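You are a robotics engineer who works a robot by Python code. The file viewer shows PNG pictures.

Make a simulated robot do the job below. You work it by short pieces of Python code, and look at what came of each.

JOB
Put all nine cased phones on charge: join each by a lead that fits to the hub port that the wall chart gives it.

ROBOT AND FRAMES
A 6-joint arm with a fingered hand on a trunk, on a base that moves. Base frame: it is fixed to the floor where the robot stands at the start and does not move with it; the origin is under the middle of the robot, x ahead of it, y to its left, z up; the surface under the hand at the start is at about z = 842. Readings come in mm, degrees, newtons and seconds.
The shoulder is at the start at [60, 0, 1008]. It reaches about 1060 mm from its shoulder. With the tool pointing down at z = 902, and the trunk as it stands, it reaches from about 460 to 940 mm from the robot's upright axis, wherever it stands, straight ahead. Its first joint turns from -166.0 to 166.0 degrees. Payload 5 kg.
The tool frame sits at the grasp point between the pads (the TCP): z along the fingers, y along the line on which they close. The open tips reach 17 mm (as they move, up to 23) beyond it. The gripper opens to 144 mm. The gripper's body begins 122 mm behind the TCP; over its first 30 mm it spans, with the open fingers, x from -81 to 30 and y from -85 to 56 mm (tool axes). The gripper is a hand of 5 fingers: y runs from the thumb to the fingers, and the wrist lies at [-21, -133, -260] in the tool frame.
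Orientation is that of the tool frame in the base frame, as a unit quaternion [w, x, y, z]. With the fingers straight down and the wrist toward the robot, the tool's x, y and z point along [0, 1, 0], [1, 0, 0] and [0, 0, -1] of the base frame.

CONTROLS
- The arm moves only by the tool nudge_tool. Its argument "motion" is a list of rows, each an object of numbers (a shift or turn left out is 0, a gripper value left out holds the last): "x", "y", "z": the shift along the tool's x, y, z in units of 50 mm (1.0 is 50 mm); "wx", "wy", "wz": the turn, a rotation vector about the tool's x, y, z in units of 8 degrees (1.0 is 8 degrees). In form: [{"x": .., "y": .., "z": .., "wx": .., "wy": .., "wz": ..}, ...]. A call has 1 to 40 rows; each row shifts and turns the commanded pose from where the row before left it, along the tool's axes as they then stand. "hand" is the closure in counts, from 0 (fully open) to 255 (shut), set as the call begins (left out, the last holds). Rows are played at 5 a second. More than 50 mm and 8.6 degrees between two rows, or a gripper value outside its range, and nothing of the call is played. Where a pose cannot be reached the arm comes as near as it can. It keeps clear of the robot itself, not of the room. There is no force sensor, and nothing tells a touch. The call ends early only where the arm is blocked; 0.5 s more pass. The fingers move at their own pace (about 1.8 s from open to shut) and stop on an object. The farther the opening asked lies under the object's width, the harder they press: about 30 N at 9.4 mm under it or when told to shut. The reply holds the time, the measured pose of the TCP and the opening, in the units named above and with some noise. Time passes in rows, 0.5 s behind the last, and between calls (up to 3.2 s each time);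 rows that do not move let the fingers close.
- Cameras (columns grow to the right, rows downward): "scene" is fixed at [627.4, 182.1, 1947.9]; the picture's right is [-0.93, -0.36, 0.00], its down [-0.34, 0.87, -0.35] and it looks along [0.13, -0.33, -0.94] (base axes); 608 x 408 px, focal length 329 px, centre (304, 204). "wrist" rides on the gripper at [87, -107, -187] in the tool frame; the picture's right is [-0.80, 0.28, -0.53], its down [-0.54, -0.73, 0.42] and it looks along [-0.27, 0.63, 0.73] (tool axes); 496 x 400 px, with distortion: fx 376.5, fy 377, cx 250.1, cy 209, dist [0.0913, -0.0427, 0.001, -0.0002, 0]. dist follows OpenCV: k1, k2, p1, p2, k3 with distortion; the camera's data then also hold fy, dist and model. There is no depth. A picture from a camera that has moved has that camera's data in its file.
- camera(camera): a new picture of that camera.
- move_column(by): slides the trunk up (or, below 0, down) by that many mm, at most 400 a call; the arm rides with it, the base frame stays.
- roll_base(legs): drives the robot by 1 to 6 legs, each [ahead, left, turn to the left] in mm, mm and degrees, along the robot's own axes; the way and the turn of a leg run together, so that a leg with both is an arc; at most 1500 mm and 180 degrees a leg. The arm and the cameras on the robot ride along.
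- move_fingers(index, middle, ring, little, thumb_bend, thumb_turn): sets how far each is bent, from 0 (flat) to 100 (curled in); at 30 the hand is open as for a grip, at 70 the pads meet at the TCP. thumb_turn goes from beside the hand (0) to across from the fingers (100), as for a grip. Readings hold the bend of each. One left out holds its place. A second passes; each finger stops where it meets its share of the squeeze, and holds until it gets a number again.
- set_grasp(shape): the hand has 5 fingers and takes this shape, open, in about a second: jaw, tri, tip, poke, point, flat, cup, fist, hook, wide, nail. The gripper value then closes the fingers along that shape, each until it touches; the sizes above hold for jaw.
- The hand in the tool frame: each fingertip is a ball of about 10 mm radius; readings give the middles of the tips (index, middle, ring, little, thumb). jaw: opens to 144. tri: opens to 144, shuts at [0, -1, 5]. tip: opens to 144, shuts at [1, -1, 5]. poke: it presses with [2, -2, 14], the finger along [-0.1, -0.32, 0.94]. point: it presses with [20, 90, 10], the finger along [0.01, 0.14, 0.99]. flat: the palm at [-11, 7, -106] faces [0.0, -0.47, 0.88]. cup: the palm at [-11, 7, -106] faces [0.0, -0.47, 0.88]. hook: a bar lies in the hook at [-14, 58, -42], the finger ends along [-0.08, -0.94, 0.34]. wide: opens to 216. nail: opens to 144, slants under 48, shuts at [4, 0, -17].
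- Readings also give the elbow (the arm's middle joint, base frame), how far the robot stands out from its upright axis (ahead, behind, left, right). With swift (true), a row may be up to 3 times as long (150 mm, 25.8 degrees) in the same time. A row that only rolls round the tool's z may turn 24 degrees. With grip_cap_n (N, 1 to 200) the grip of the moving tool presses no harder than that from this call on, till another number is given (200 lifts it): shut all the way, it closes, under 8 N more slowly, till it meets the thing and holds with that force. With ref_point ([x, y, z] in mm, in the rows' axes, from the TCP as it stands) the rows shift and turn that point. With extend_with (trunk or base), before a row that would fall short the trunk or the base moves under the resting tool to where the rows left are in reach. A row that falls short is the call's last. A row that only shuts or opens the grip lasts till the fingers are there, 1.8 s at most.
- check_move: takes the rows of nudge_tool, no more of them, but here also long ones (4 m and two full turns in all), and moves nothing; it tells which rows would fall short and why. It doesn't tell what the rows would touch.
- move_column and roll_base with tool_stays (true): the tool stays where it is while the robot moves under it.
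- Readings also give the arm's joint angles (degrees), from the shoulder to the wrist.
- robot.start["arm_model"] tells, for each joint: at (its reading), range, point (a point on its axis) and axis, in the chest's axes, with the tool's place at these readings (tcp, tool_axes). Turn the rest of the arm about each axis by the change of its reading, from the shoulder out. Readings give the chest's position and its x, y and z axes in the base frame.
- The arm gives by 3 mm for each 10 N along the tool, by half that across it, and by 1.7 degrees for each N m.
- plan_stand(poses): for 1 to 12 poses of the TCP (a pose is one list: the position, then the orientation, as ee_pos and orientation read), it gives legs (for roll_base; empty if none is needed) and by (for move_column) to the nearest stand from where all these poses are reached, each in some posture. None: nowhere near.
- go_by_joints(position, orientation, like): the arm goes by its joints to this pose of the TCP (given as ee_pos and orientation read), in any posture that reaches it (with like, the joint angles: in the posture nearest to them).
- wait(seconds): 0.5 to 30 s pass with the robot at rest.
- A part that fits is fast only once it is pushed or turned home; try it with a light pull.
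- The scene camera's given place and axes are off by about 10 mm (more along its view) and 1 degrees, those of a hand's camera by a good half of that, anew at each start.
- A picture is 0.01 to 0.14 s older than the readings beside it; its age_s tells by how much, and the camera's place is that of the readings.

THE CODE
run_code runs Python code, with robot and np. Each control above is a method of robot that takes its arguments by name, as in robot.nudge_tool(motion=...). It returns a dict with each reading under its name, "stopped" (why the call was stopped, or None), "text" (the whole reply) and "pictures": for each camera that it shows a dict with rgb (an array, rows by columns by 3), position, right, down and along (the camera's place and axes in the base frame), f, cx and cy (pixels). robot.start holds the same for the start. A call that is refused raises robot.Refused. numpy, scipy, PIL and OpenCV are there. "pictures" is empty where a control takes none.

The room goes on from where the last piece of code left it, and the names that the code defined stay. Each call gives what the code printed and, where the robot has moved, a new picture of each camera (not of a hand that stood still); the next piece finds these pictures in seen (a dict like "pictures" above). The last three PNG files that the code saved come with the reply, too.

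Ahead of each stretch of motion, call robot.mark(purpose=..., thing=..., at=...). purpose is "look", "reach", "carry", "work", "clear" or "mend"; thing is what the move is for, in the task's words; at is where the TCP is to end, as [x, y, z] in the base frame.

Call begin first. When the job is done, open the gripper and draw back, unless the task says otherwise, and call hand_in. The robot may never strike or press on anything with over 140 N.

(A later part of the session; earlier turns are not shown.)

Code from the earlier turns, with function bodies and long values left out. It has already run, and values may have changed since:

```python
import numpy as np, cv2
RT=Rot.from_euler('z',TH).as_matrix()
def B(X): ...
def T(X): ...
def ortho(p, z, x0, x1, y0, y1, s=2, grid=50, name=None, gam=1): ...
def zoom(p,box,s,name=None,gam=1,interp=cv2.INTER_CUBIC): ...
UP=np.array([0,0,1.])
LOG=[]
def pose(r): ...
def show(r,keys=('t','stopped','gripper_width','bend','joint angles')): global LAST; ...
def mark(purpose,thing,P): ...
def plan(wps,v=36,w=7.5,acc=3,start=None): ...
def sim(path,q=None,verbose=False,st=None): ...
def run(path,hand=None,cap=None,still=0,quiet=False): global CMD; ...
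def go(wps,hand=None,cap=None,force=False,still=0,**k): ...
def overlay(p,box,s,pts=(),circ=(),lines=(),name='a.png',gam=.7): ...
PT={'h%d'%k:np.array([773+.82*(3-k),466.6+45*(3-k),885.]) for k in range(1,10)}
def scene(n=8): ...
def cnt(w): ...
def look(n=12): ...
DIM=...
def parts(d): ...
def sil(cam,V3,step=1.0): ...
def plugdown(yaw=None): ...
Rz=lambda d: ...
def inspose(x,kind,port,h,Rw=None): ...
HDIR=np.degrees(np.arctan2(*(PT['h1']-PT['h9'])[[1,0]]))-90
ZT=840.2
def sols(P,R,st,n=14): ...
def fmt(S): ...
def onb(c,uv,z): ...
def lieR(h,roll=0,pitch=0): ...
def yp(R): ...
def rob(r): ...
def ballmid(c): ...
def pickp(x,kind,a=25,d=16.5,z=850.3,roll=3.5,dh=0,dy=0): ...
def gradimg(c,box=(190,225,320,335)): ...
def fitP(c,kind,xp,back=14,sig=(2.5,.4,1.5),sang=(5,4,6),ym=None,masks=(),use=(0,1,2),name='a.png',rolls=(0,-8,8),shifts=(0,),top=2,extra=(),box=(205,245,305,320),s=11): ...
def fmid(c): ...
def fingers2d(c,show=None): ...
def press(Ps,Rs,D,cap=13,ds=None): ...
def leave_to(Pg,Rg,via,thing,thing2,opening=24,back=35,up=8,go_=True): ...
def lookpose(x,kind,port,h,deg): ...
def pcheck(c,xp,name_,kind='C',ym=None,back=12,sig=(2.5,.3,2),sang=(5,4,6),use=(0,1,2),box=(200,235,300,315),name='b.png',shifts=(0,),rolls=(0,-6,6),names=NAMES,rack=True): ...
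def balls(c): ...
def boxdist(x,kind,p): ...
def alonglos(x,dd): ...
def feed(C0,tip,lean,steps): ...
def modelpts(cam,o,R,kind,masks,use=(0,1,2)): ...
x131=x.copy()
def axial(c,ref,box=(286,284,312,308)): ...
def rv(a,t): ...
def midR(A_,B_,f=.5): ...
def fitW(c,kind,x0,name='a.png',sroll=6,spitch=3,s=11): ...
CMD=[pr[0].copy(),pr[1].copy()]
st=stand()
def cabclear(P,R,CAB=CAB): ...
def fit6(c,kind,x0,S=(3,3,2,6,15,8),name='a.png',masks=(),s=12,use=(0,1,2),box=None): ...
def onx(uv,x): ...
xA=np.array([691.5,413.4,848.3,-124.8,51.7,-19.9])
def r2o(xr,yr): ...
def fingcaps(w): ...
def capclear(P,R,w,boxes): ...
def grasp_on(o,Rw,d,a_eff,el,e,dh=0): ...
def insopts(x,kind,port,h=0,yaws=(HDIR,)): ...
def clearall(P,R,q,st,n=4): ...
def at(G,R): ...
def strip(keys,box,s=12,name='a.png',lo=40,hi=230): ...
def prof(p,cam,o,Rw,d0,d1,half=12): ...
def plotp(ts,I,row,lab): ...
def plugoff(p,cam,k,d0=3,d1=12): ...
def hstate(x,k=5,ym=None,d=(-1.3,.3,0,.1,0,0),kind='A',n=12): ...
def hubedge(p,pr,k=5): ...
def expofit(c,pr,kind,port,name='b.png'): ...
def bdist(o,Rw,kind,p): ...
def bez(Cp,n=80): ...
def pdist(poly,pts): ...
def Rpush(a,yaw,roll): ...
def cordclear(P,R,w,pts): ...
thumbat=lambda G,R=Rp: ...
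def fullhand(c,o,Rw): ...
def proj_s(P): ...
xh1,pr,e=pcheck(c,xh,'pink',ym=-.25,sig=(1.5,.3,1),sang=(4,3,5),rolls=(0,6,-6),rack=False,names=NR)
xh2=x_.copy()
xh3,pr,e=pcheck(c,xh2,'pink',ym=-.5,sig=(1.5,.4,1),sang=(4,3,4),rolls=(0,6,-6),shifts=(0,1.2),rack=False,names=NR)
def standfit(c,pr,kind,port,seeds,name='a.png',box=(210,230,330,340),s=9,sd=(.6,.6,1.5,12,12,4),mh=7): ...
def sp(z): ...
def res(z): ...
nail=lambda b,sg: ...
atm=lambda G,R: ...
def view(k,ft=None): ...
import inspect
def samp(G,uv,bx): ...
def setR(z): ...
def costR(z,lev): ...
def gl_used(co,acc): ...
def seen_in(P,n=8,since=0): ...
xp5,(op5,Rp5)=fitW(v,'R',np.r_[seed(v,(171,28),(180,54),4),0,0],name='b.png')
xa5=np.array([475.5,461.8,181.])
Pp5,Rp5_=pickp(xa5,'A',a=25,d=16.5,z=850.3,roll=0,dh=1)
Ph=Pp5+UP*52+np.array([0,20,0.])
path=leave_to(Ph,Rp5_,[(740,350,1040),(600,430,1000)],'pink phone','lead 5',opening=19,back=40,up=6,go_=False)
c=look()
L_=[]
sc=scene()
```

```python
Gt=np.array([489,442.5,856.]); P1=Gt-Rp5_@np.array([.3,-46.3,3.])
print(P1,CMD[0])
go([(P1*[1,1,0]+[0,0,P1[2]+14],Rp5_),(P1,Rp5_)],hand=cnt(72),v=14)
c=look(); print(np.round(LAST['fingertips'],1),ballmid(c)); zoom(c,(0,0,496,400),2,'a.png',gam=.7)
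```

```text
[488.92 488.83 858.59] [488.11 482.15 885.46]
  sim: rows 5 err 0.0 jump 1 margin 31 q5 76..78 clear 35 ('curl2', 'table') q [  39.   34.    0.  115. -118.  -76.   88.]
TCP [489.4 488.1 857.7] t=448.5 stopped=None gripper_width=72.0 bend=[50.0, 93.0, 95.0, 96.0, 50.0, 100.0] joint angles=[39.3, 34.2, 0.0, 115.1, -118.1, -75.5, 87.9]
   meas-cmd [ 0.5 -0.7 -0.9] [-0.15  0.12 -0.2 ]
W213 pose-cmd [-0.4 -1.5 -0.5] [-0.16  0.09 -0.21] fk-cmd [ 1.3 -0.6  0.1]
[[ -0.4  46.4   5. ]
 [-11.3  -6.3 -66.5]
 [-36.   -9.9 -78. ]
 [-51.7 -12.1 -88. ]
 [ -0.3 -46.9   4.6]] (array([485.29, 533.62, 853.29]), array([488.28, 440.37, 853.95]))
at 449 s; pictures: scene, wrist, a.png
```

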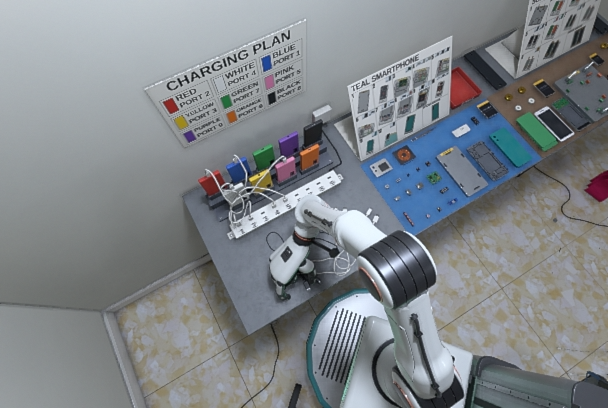

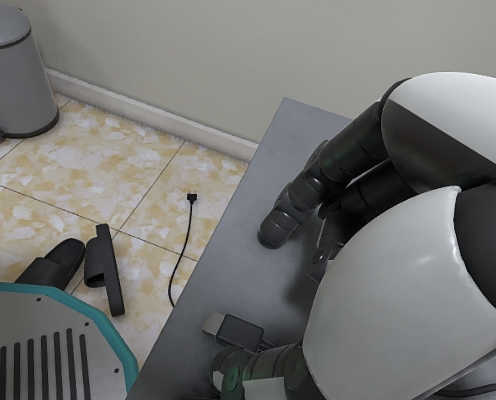

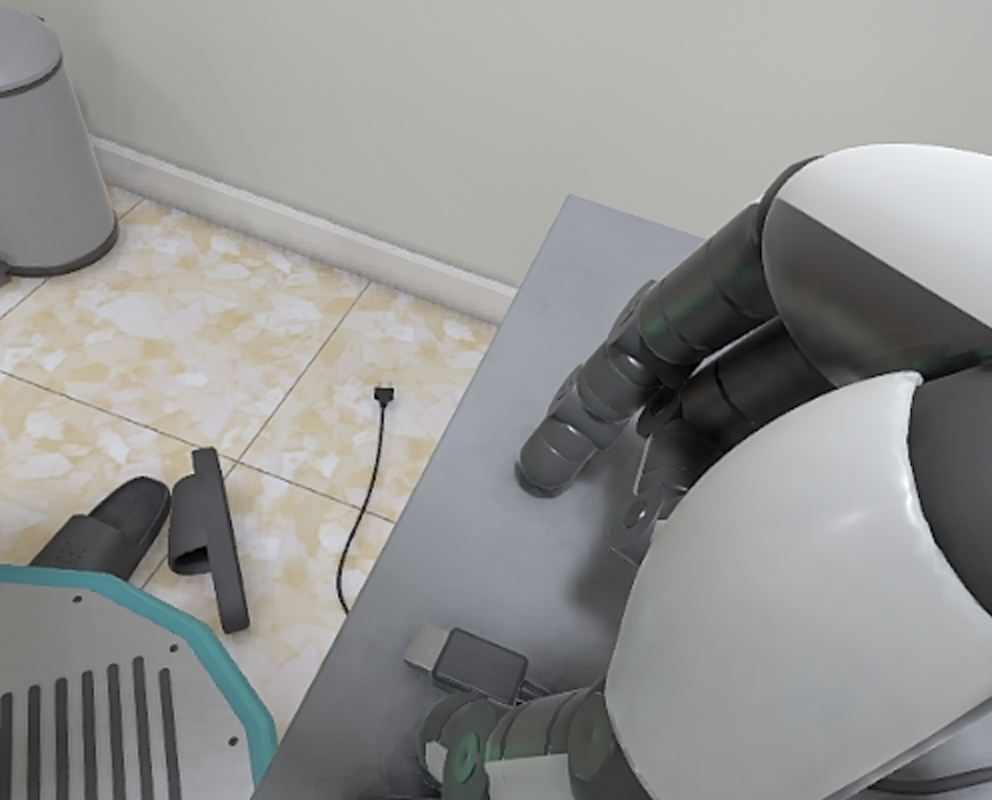

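```python
xa5,(oa5,Ra5)=fitW(c,'A',[475.5,461.8,181,0,0],name='b.png',spitch=1,sroll=2)
Pp5,Rp5_=pickp(xa5,'A',a=25,d=16.5,z=850.3,roll=0,dh=1); print(Pp5)
P1=CMD[0].copy(); R1=CMD[1].copy()
mark('work','pin plug of the black lead, pushed aside',P1+[0,-25,-1.7])
run([(P1+[.5,-1,-1.7],R1),(P1+[.5,-8,-1.7],R1),(P1+[.5,-17,-1.7],R1),(P1+[.5,-25,-1.7],R1)])
mark('reach','black lead for the yellow phone, hub plug',Pp5)
Pa=CMD[0].copy()
run([(Pa+[0,0,1],R1),(Pa+[0,0,1],R1),(Pa+[0,0,0],R1),(Pp5+UP*17,Rp5_),(Pp5+UP*11,Rp5_)],hand=cnt(25))
c=look(); print(np.round(LAST['fingertips'],1)[[0,4]],ballmid(c)); zoom(c,(0,0,496,400),2,'a.png',gam=.7)
```

```text
bench fit 62.6 [474.9 461.7 177.8   0.3  -0.4]
[487.52 461.37 833.46]
TCP [491.  462.7 857.5] t=449.8 stopped=None gripper_width=72.0 bend=[50.0, 93.0, 95.0, 96.0, 50.0, 100.0] joint angles=[42.2, 34.3, 0.0, 114.9, -119.7, -76.6, 87.1]
   meas-cmd [ 1.6 -1.1  0.6] [-0.15  0.12 -0.2 ]
TCP [486.1 462.  845. ] t=451.4 stopped=None gripper_width=26.2 bend=[72.0, 93.0, 95.0, 96.0, 48.0, 100.0] joint angles=[43.4, 35.5, 0.0, 116.0, -118.9, -74.1, 85.4]
   meas-cmd [-1.4  0.6  0.5] [-0.05  0.25  0.22]
W214 pose-cmd [-1.4 -0.4  0.3] [-0.14  0.22  0.25] fk-cmd [-0.1 -0.4  0.2]
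[[  3.8  21.6 -16.6]
 [  2.9 -24.5 -19.2]] (array([490.13, 482.59, 861.35]), array([491.3 , 436.47, 863.43]))
at 451 s; pictures: scene, wrist, b.png, a.png
```

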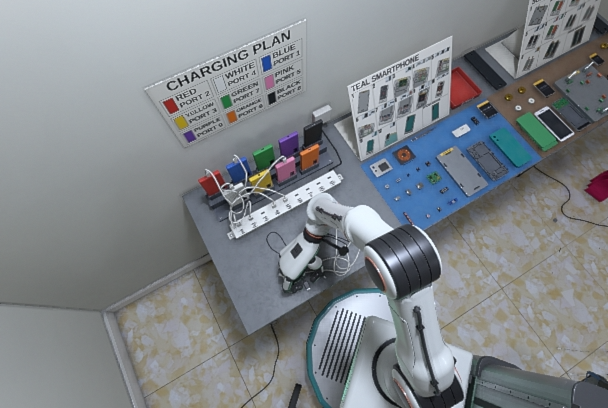

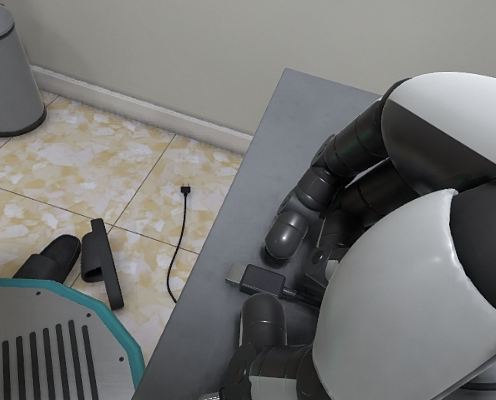

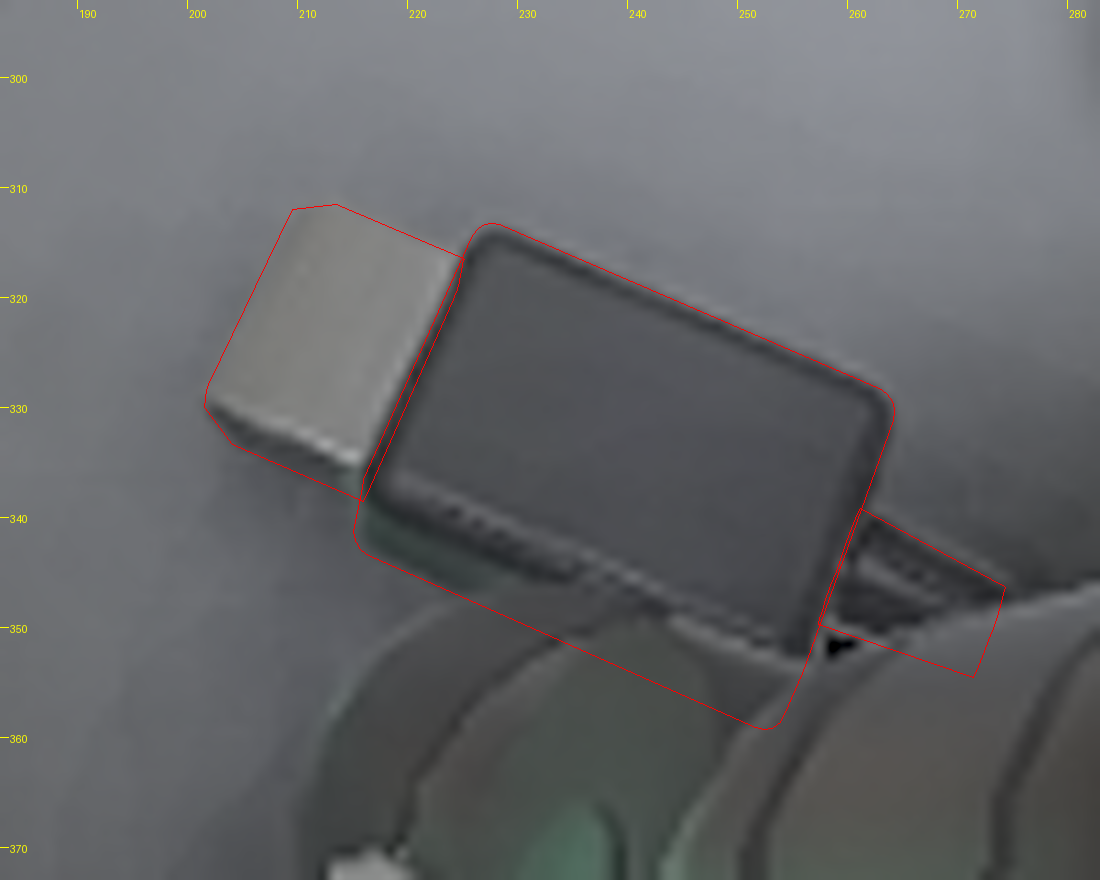

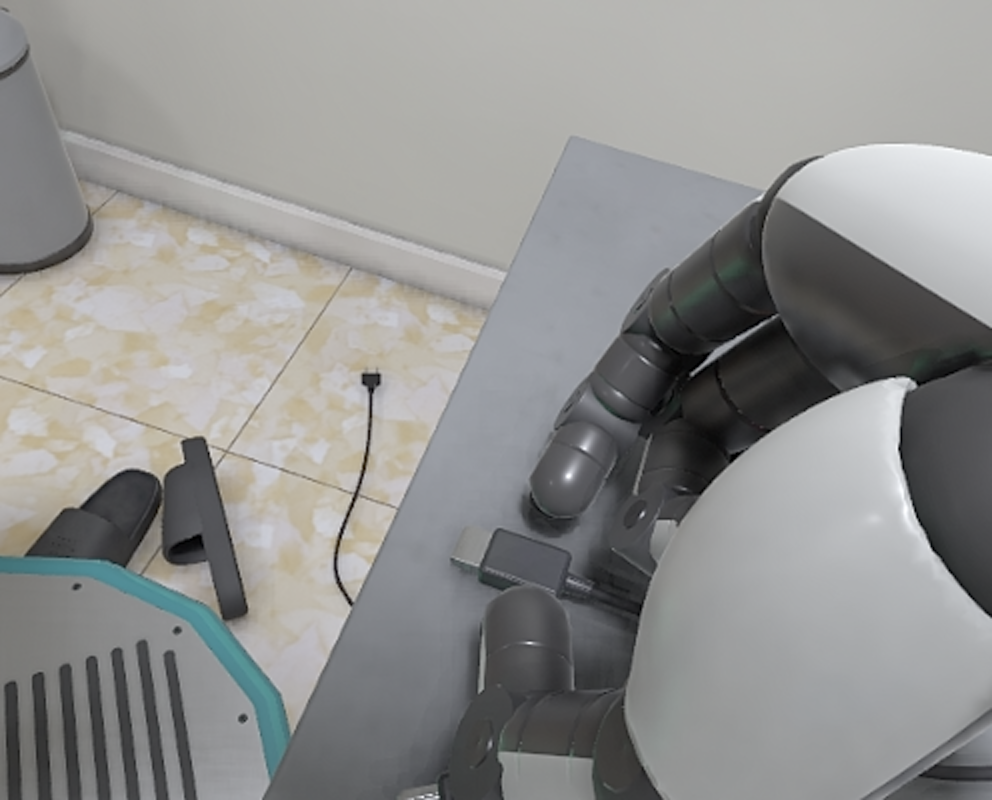

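```python
xa5,(oa5,Ra5)=fitW(c,'A',np.r_[xa5[:3],0,0],name='b.png',spitch=1,sroll=2); print(onb(c,(205,397),ZT+5))
Pp5,Rp5_=pickp(xa5,'A',a=25,d=16.8,z=850.0,roll=0,dh=2); Pp5=Pp5+[.6,.5,0]; print(Pp5)
run([(Pp5+UP*6,Rp5_),(Pp5+UP*2,Rp5_),(Pp5,Rp5_)])
print(np.round(LAST['fingertips'],1)[[0,4]])
run([(Pp5,Rp5_)],hand=255,cap=12)
c=look(); print(np.round(LAST['fingertips'],1)[[0,4]],ballmid(c))
x6,(o6,R6),_=fit6(c,'A',[xa5[0],xa5[1],ZT+4.3,xa5[2],0,0],S=(2,2,1.5,6,12,6),name='a.png'); xh=fullhand(c,o6,R6); print(xh.round(1),[round(boxdist(xh,'A',b),1) for b in balls(c)])
```

```text
bench fit 59.7 [474.8 463.  178.8   0.9  -1.1]
[475.61 397.98 845.2 ]
[488.35 463.3  833.16]
TCP [488.5 462.  836.3] t=452.5 stopped=None gripper_width=24.3 bend=[72.0, 93.0, 95.0, 96.0, 48.0, 100.0] joint angles=[42.4, 37.0, 0.0, 114.7, -119.9, -73.5, 85.1]
   meas-cmd [ 0.2 -1.3  3.1] [-0.82 -0.04 -0.09]
[[  2.3  22.8 -16.3]
 [  4.3 -22.9 -18.5]]
TCP [488.8 462.3 835.2] t=454.0 stopped=None gripper_width=10.2 bend=[74.0, 97.0, 98.0, 99.0, 50.0, 100.0] joint angles=[42.5, 36.9, 0.0, 114.8, -119.9, -73.4, 85.0]
   meas-cmd [ 0.4 -1.   2. ] [-0.72  0.   -0.11]
W215 pose-cmd [ 0.2 -1.   2.5] [-0.72  0.03 -0.14] fk-cmd [ 2.5 -1.3  2.7]
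[[  4.8  12.9 -15.3]
 [  3.9 -19.6 -18. ]] (array([490.5 , 475.46, 851.35]), array([492.84, 443.01, 853.82]))
   6-fit 49.7 [474.7 459.8 844.8 180.2  -1.4  -0.7]
[16.5 -2.5 -2.5 25.7  0.4 -2.1] [np.float64(8.1), np.float64(9.9)]
at 454 s; pictures: scene, wrist, b.png, a.png
```

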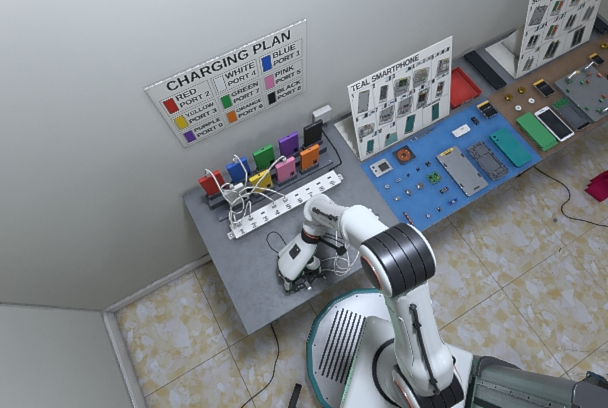

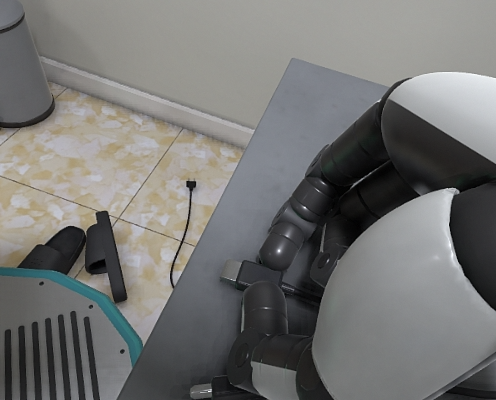

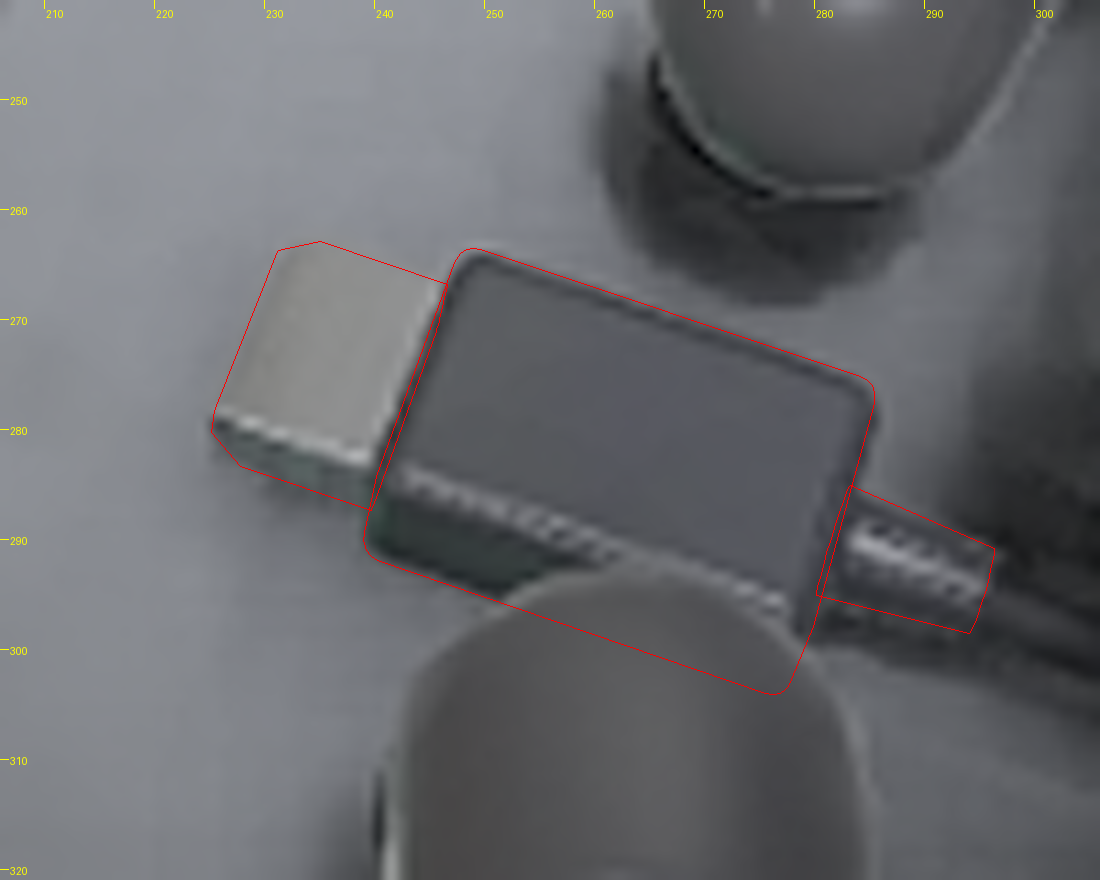

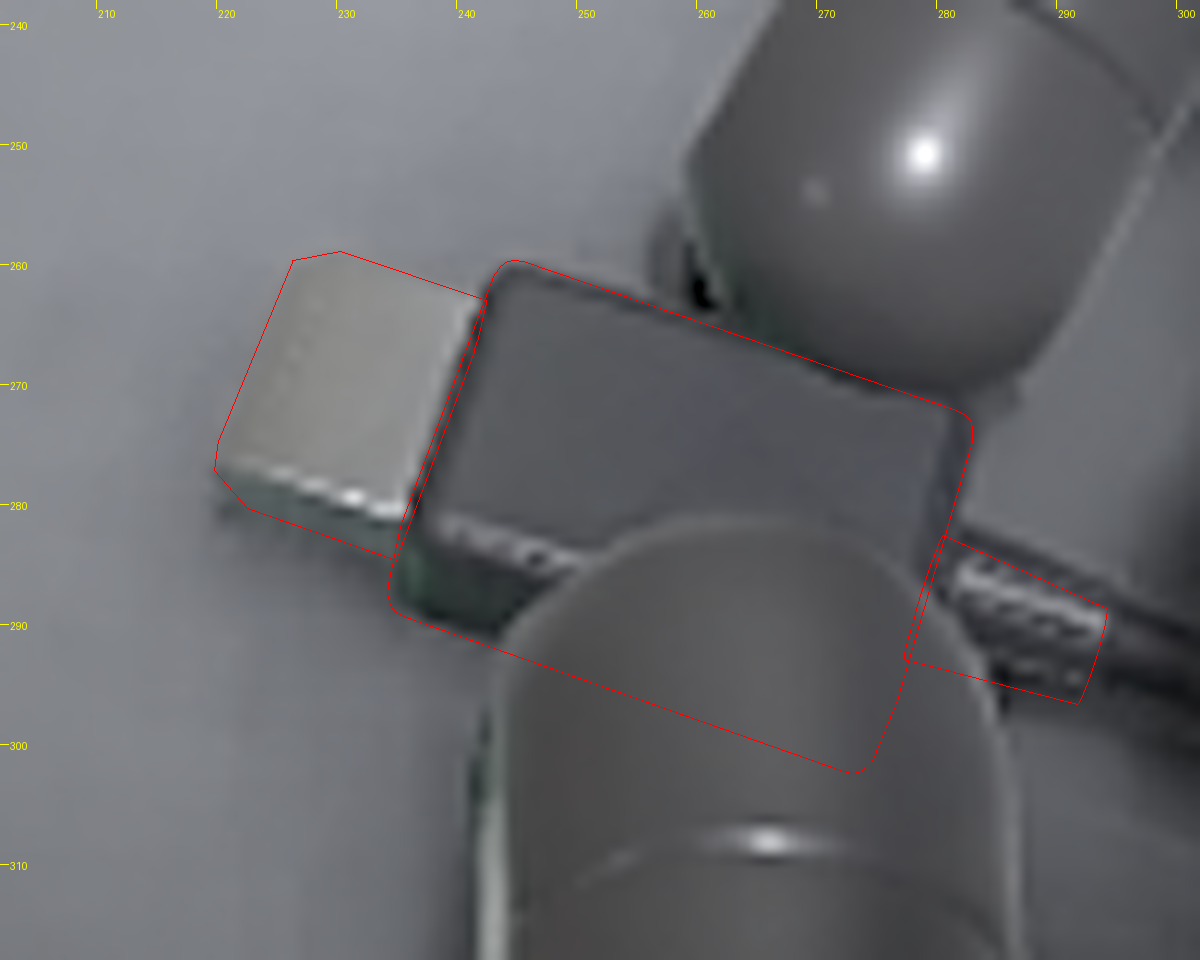

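```python
for l in LOG:
    P_,R_=pose(l)
    if 'fingertips' in l and 860<P_[2]<900 and 755<P_[0]<800 and l['gripper_width']>6 and l['gripper_width']<17:
        print(l['t'],P_.round(0),yp(R_),l['gripper_width'],np.round(l['fingertips'][0],1),np.round(l['fingertips'][4],1))
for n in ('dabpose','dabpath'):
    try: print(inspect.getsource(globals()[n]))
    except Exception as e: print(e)
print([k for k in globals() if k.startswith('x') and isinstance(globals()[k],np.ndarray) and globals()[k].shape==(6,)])
```

```text
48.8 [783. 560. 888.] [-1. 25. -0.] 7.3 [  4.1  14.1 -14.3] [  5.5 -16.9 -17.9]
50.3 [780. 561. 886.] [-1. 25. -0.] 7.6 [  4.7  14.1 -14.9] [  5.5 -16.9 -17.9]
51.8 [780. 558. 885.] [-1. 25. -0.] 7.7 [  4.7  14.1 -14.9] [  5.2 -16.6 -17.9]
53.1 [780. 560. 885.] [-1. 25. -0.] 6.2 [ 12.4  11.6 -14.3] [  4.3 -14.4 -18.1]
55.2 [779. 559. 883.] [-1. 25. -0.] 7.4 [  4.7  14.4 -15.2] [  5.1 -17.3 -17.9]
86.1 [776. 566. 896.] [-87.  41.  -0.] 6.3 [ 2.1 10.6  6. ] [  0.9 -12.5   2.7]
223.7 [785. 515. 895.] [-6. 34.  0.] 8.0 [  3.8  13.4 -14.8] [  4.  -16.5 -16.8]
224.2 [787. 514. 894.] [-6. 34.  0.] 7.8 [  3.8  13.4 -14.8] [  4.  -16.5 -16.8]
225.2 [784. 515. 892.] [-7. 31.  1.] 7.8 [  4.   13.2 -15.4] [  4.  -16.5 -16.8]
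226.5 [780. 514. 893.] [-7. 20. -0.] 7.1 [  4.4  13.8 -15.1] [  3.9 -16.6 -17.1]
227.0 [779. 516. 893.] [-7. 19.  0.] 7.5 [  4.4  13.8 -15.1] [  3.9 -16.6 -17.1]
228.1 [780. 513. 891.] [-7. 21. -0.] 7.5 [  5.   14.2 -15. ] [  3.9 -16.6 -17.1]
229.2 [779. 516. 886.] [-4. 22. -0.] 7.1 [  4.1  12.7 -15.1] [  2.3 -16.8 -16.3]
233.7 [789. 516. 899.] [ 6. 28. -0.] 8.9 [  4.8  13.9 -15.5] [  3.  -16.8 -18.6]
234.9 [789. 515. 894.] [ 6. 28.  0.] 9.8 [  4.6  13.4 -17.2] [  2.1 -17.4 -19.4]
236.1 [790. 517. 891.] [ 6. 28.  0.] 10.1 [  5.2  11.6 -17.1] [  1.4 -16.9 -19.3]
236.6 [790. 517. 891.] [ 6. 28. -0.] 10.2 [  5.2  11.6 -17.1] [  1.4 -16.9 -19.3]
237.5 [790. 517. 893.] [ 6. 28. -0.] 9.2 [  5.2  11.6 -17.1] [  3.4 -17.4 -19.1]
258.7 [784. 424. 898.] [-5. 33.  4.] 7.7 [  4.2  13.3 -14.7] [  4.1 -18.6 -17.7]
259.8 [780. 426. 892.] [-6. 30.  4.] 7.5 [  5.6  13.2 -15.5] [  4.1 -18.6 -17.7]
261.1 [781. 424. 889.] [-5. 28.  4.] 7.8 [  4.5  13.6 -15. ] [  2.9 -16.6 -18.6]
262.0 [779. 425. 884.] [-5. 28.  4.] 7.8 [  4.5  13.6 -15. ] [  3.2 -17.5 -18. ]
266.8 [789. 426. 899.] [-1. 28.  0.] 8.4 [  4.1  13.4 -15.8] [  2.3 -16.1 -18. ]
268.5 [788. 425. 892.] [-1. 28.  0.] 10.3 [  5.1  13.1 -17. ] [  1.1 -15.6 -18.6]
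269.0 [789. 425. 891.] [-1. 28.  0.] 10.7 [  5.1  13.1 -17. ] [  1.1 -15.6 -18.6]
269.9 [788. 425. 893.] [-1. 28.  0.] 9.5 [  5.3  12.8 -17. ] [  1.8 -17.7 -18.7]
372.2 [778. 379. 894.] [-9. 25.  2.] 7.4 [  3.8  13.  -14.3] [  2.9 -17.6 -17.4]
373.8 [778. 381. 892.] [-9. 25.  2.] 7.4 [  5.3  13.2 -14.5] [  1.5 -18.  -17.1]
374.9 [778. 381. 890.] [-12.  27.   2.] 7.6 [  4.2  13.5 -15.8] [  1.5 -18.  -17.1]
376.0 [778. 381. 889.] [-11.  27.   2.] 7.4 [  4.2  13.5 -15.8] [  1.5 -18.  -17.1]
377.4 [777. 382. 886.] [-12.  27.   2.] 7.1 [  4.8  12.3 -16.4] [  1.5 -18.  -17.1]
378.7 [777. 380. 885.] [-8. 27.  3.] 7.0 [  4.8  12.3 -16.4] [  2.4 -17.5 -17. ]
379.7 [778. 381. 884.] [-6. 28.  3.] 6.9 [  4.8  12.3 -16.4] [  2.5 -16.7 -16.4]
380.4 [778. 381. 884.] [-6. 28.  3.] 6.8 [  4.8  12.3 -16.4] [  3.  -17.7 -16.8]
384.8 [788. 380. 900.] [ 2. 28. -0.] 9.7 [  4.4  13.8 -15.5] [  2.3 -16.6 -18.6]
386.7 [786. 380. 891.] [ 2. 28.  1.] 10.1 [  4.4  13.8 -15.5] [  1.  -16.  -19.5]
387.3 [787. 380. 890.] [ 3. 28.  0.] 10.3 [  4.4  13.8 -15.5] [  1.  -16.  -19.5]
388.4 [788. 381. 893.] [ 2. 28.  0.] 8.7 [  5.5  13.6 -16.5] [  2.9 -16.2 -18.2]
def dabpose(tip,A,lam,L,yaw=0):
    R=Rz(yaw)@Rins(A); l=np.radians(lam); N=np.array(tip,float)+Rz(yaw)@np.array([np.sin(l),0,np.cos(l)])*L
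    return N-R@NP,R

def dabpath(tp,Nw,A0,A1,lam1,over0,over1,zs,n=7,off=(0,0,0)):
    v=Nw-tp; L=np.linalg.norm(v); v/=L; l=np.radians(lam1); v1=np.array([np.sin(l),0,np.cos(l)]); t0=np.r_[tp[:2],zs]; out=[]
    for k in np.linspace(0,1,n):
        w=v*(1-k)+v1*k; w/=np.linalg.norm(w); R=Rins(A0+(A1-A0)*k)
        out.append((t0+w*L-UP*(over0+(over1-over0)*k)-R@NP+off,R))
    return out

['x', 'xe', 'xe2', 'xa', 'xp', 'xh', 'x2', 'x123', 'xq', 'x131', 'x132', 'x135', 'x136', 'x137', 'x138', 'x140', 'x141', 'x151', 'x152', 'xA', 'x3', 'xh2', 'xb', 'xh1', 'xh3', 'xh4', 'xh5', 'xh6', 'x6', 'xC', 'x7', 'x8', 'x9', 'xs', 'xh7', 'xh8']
at 454 s; pictures: none, as the robot has not moved
```

```python
print(xA.round(1),xh1.round(1),xh2.round(1),xh3.round(1),x131.round(1))
P1,R1=CMD[0].copy(),CMD[1].copy()
mark('carry','hub plug of the black lead, to port 3',PT['h3']+UP*22)
run([(P1+UP*d_,R1) for d_ in (6,13,22,32)])
c=look(); print(np.round(LAST['fingertips'],1)[[0,4]])
x=fitP(c,'A',xh,back=14,sig=(2,1,2),name='a.png'); print([round(boxdist(x,'A',b),1) for b in balls(c)])
```

```text
[ 691.5  413.4  848.3 -124.8   51.7  -19.9] [16.4 -0.6 -6.9 13.9 -2.3 37.4] [12.8  0.4 -7.3  6.6  4.4 34.6] [12.8  0.3 -6.6  7.   4.9 33. ] [13.5  0.7 -6.1 10.   2.8 38.7]
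TCP [489.  462.4 865.7] t=455.2 stopped=None gripper_width=9.5 bend=[74.0, 100.0, 100.0, 100.0, 51.0, 100.0] joint angles=[42.7, 33.1, 0.0, 115.6, -119.4, -77.0, 87.9]
   meas-cmd [ 0.6 -0.9  0.5] [-0.03  0.13 -0.16]
W216 pose-cmd [ 0.2 -1.5  0.3] [-0.05  0.11 -0.14] fk-cmd [ 1.3 -0.9  0.4]
[[  4.8  12.9 -15.3]
 [  4.3 -18.5 -18.4]]
   fit 66.0 [16.3 -3.1 -2.4 27.8 -3.  -3. ] tip [24.4 -3.6  1.9]
   fit 65.4 [16.4 -3.2 -2.6 28.2 -2.9 -3.2] tip [24.5 -3.7  1.8]
[np.float64(8.0), np.float64(9.6)]
at 455 s; pictures: scene, wrist, a.png
```

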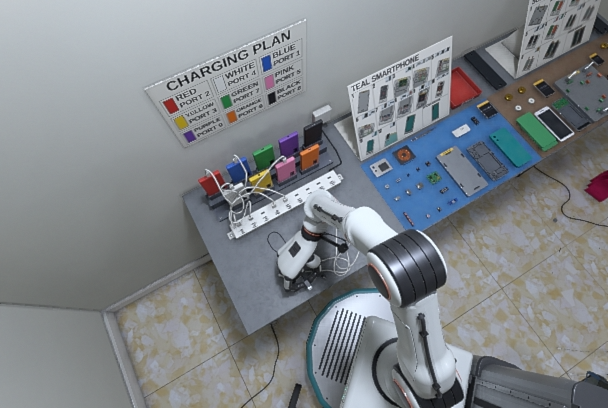

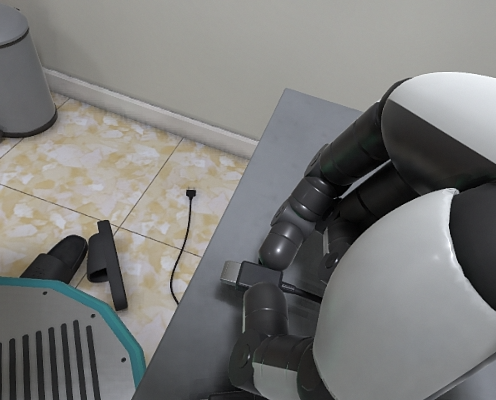

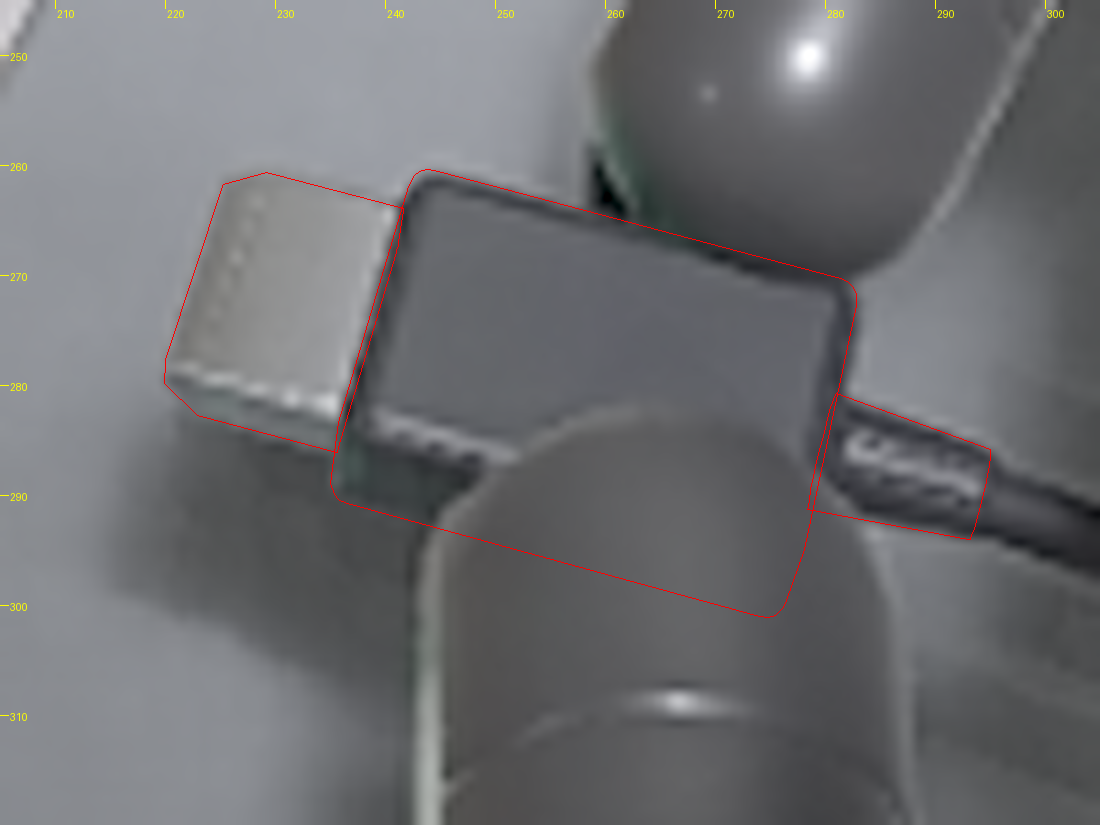

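```python
Pi,Ri=inspose(x,'A',PT['h3'],9,Rw=Rz(0)@plugdown(HDIR+3)); print(Pi,yp(Ri),fmt(sols(Pi,Ri,st)))
Ptop=np.array([535,472,1150.]); Rtop=midR(CMD[1],Ri,.5)
print(fmt(sols(Ptop,Rtop,st)))
path=plan([(CMD[0]+[8,3,70],midR(CMD[1],Ri,.05)),(np.array([515,470,1050.]),midR(CMD[1],Ri,.28)),(Ptop,Rtop)],v=28); ok,q=sim(path)
if ok: run(path)
c=look(6); sc=scene(); ortho(sc,ZT+4,440,800,80,700,s=2,name='b.png'); zoom(sc,(200,150,400,330),5,'a.png')
```

```text
[782.64 470.78 902.2 ] [-1. 28.  3.] [43, 36, 125, -33, -67, -36] m22 c36knuc | [43, 36, 125, 110, 67, 107] m22 c36knuc
[44, -19, 128, -114, -76, 83] m19 c336knuc | [44, -19, 128, 23, 76, -140] m19 c336knuc
  sim: rows 13 err 0.0 jump 6 margin 19 q5 76..81 clear 50 ('curl2', 'table') q [  44.  -19.    0.  128. -114.  -76.   83.]
TCP [ 533.9  471.6 1148.6] t=459.0 stopped=None gripper_width=8.6 bend=[74.0, 100.0, 100.0, 100.0, 51.0, 100.0] joint angles=[44.2, -18.4, 0.0, 127.3, -113.8, -76.6, 83.1]
   meas-cmd [-1.1 -0.4 -1.4] [-0.01  0.44  0.24]
W217 pose-cmd [-0.9 -1.5 -1.1] [-0.03  0.46  0.23] fk-cmd [ 0.6 -1.1 -1.1]
at 459 s; pictures: scene, wrist, b.png, a.png
```

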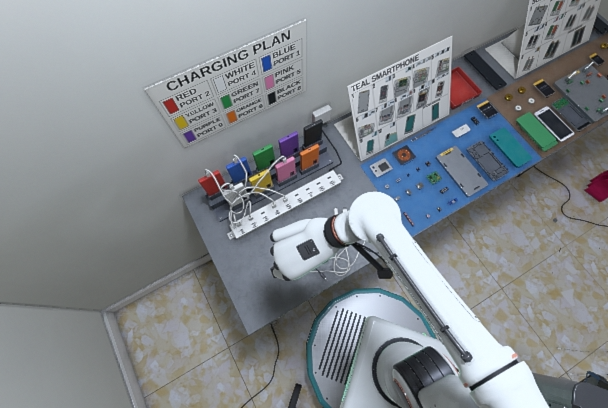

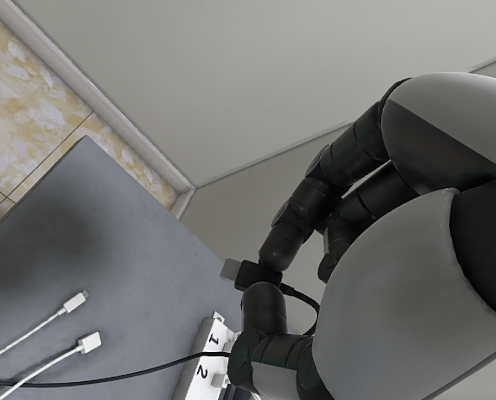

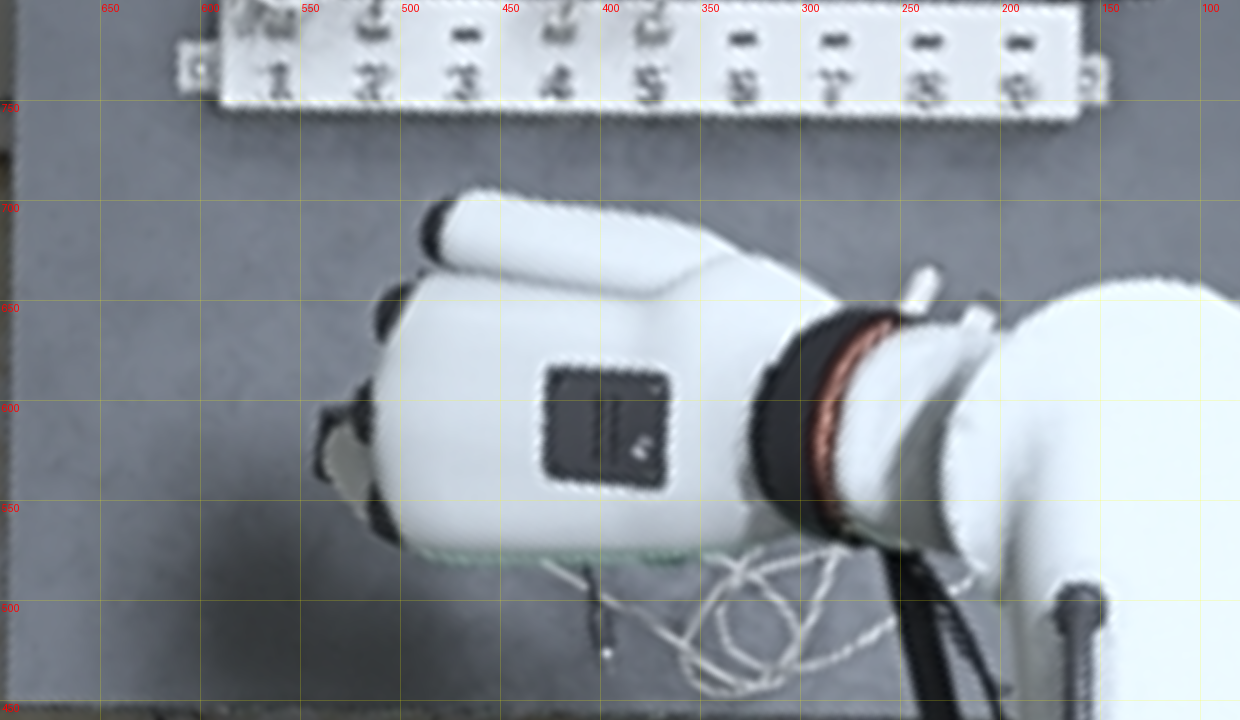

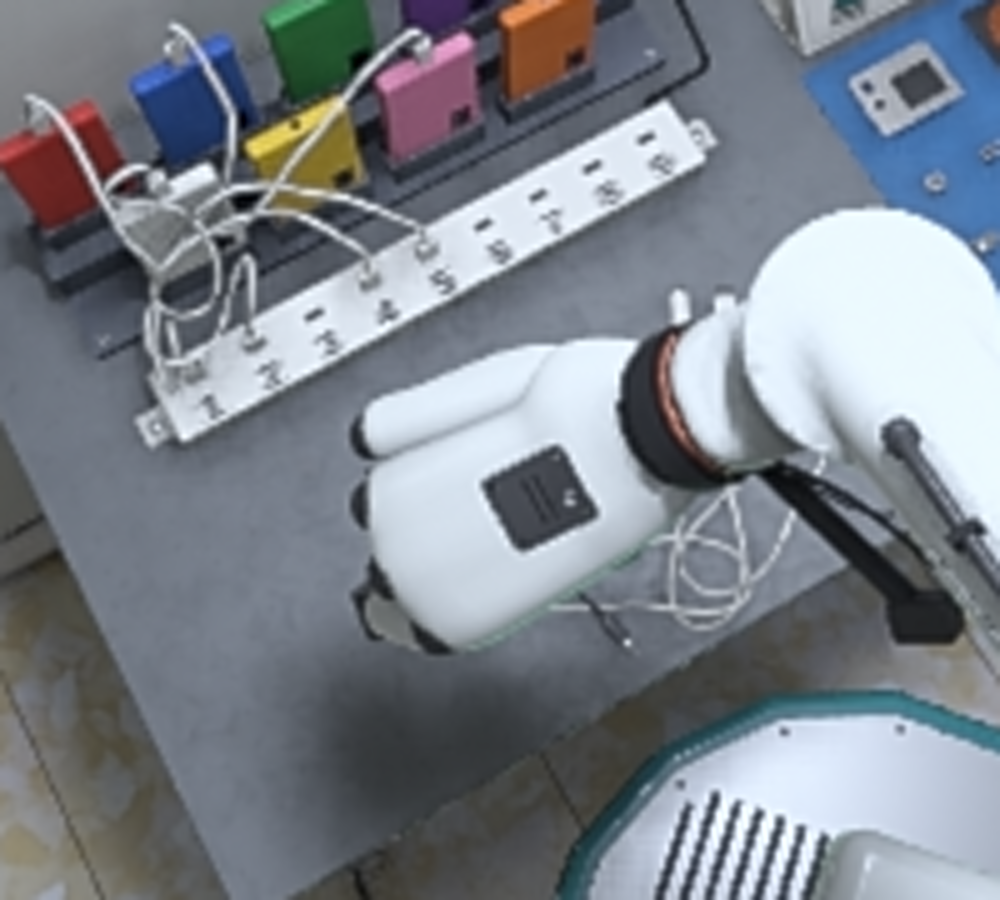

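```python
zoom(c,(0,280,160,400),7,'a.png',gam=.7); print(onb(c,(15,385),ZT+3),onb(c,(95,340),ZT+4),onb(c,(85,295),ZT+4),T(c['position']))
```

```text
[553.78 418.87 843.2 ] [602.56 487.54 844.2 ] [563.57 523.02 844.2 ] [ 397.39  363.55 1286.05]
at 459 s; pictures: a.png
```

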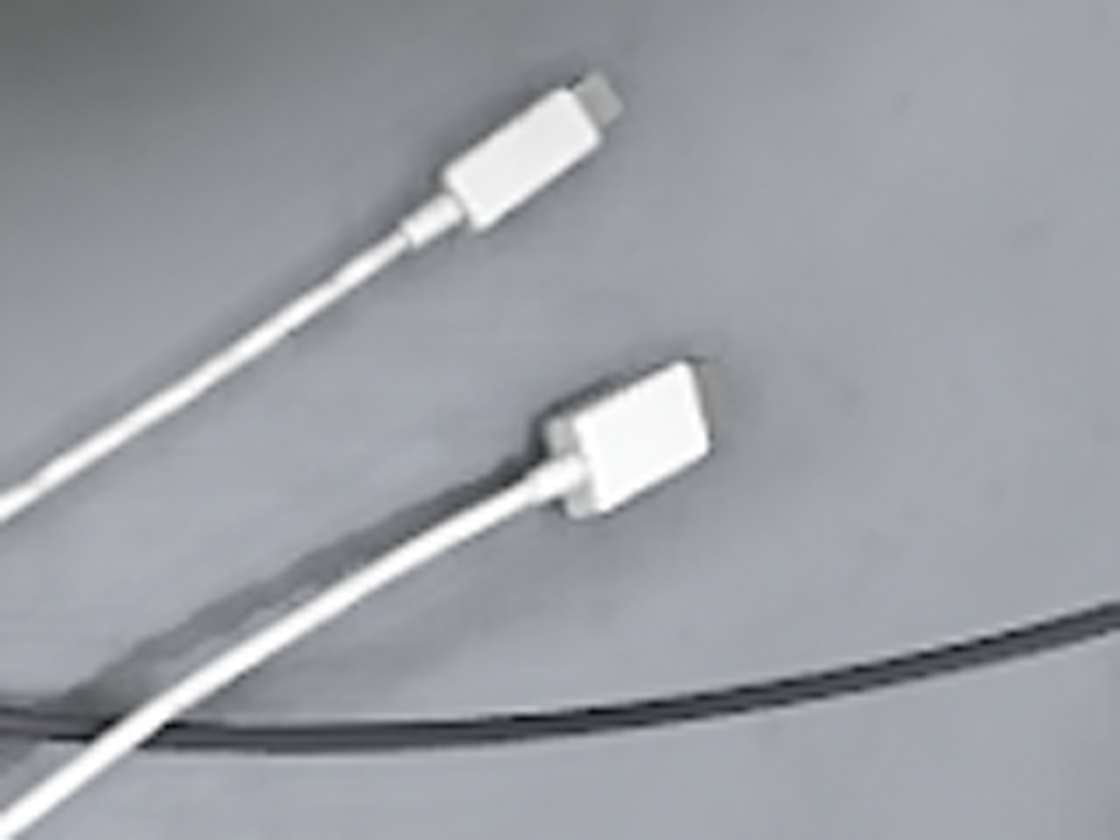

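```python
R70=CMD[1].copy()
path=plan([(np.array([545,462,1230.]),R70),(np.array([545,470,1295.]),R70),(np.array([515,545,1300.]),R70),(np.array([480,605,1285.]),R70)],v=22,acc=4); ok,q=sim(path)
if ok: run(path)
c=look(6); sc=scene(); ortho(sc,ZT+4,440,800,80,700,s=2,name='b.png'); zoom(sc,(200,150,400,330),5,'a.png')
```

```text
sim: rows 17 err 0.0 jump 4 margin 20 q5 75..95 clear 341 ('curl2', 'front') q [  18.  -26.    0.  114. -127.  -75.  120.]
TCP [ 481.4  604.4 1284.8] t=463.0 stopped=None gripper_width=8.3 bend=[74.0, 100.0, 100.0, 100.0, 51.0, 100.0] joint angles=[18.0, -26.1, 0.0, 114.3, -126.2, -75.6, 119.2]
   meas-cmd [ 1.4 -0.6 -0.2] [ 0.04 -0.04  0.2 ]
W218 pose-cmd [ 1.  -0.8 -0.1] [ 0.09 -0.    0.19] fk-cmd [ 2.6 -0.5 -0.6]
at 468 s; pictures: scene, wrist, b.png, a.png
```

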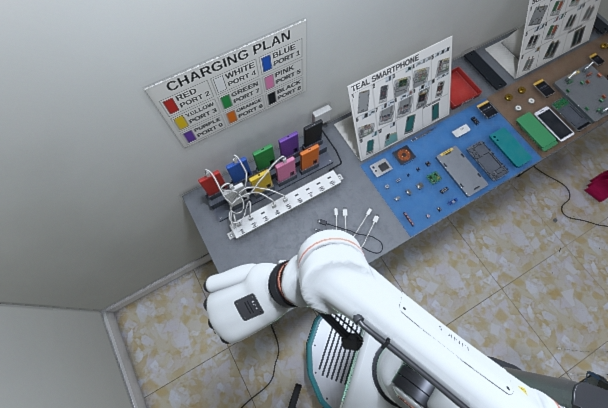

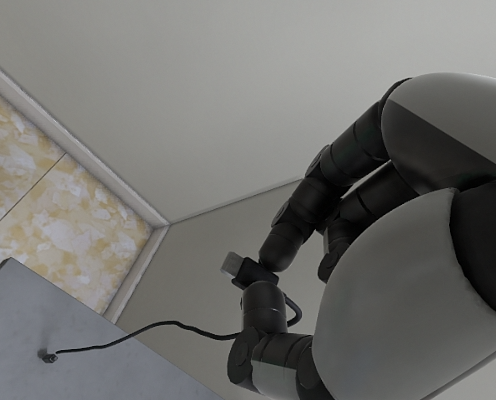

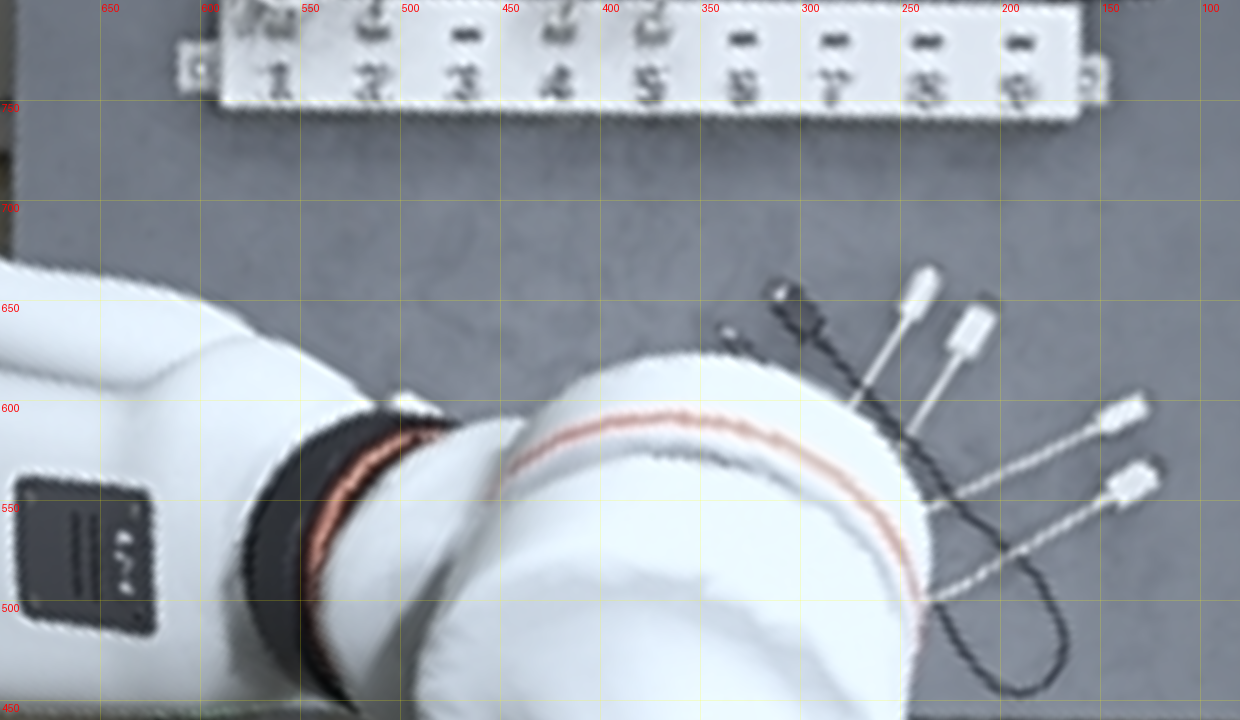

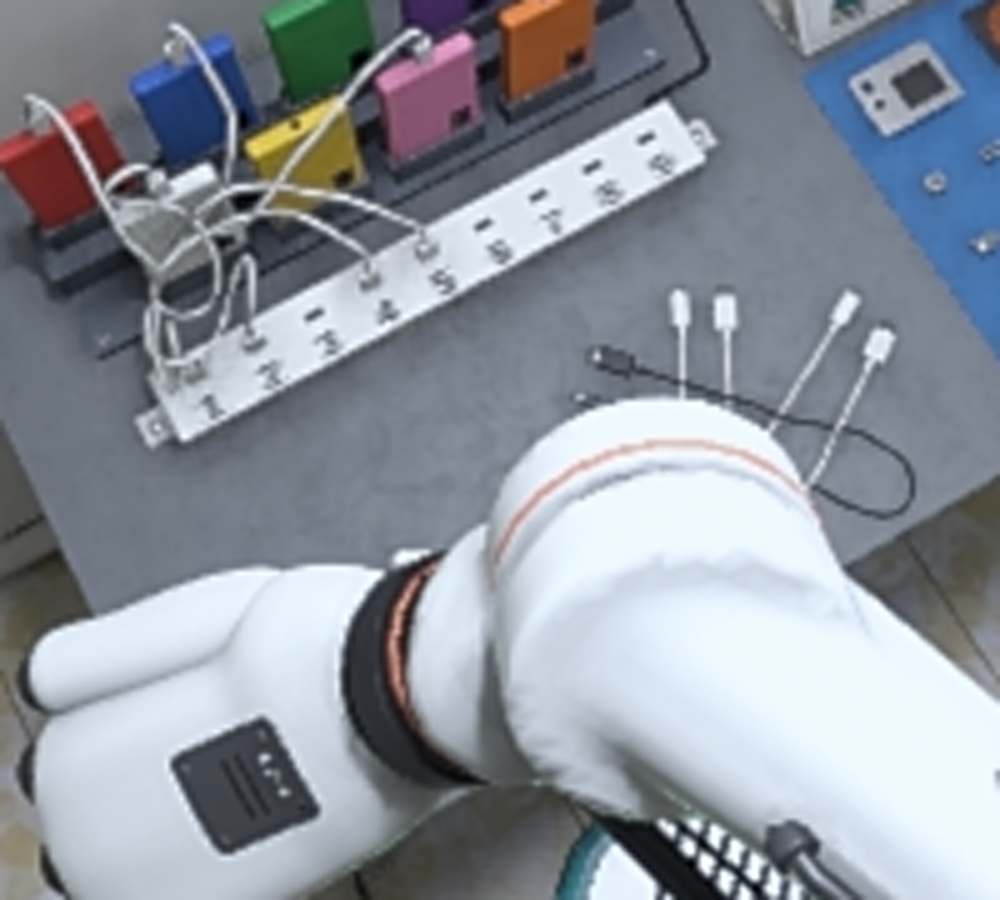

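```python
c=look(12); print(np.round(LAST['fingertips'],1)[[0,4]])
for z_ in (845,870,900): print(onb(c,(48,358),z_))
zoom(c,(0,230,330,400),3.5,'b.png',gam=.7)
x0_=x.copy(); x0_[3]+=5; x0_[4]+=8
x=fitP(c,'A',x0_,back=14,sig=(2.5,1,2.5),sang=(10,8,10),name='a.png',rolls=(0,-12,12),box=(205,235,315,325)); print([round(boxdist(x,'A',b),1) for b in balls(c)])
```

```text
W219 pose-cmd [ 1.  -0.8 -0.1] [ 0.09 -0.    0.19] fk-cmd [ 2.6 -0.5 -0.6]
[[  3.7  12.6 -16.7]
 [  4.1 -17.5 -16.8]]
[569.31 612.13 845.  ]
[559.48 607.13 870.  ]
[547.69 601.13 900.  ]
   fit 54.2 [ 18.5  -1.9  -5.6  11.8   8.2 -10.2] tip [27.5 -0.6 -3.8]
   fit 49.0 [ 17.4   0.1  -2.7  24.3  16.1 -13. ] tip [25.5  2.7  1. ]
[np.float64(9.2), np.float64(7.4)]
at 475 s; pictures: b.png, a.png
```

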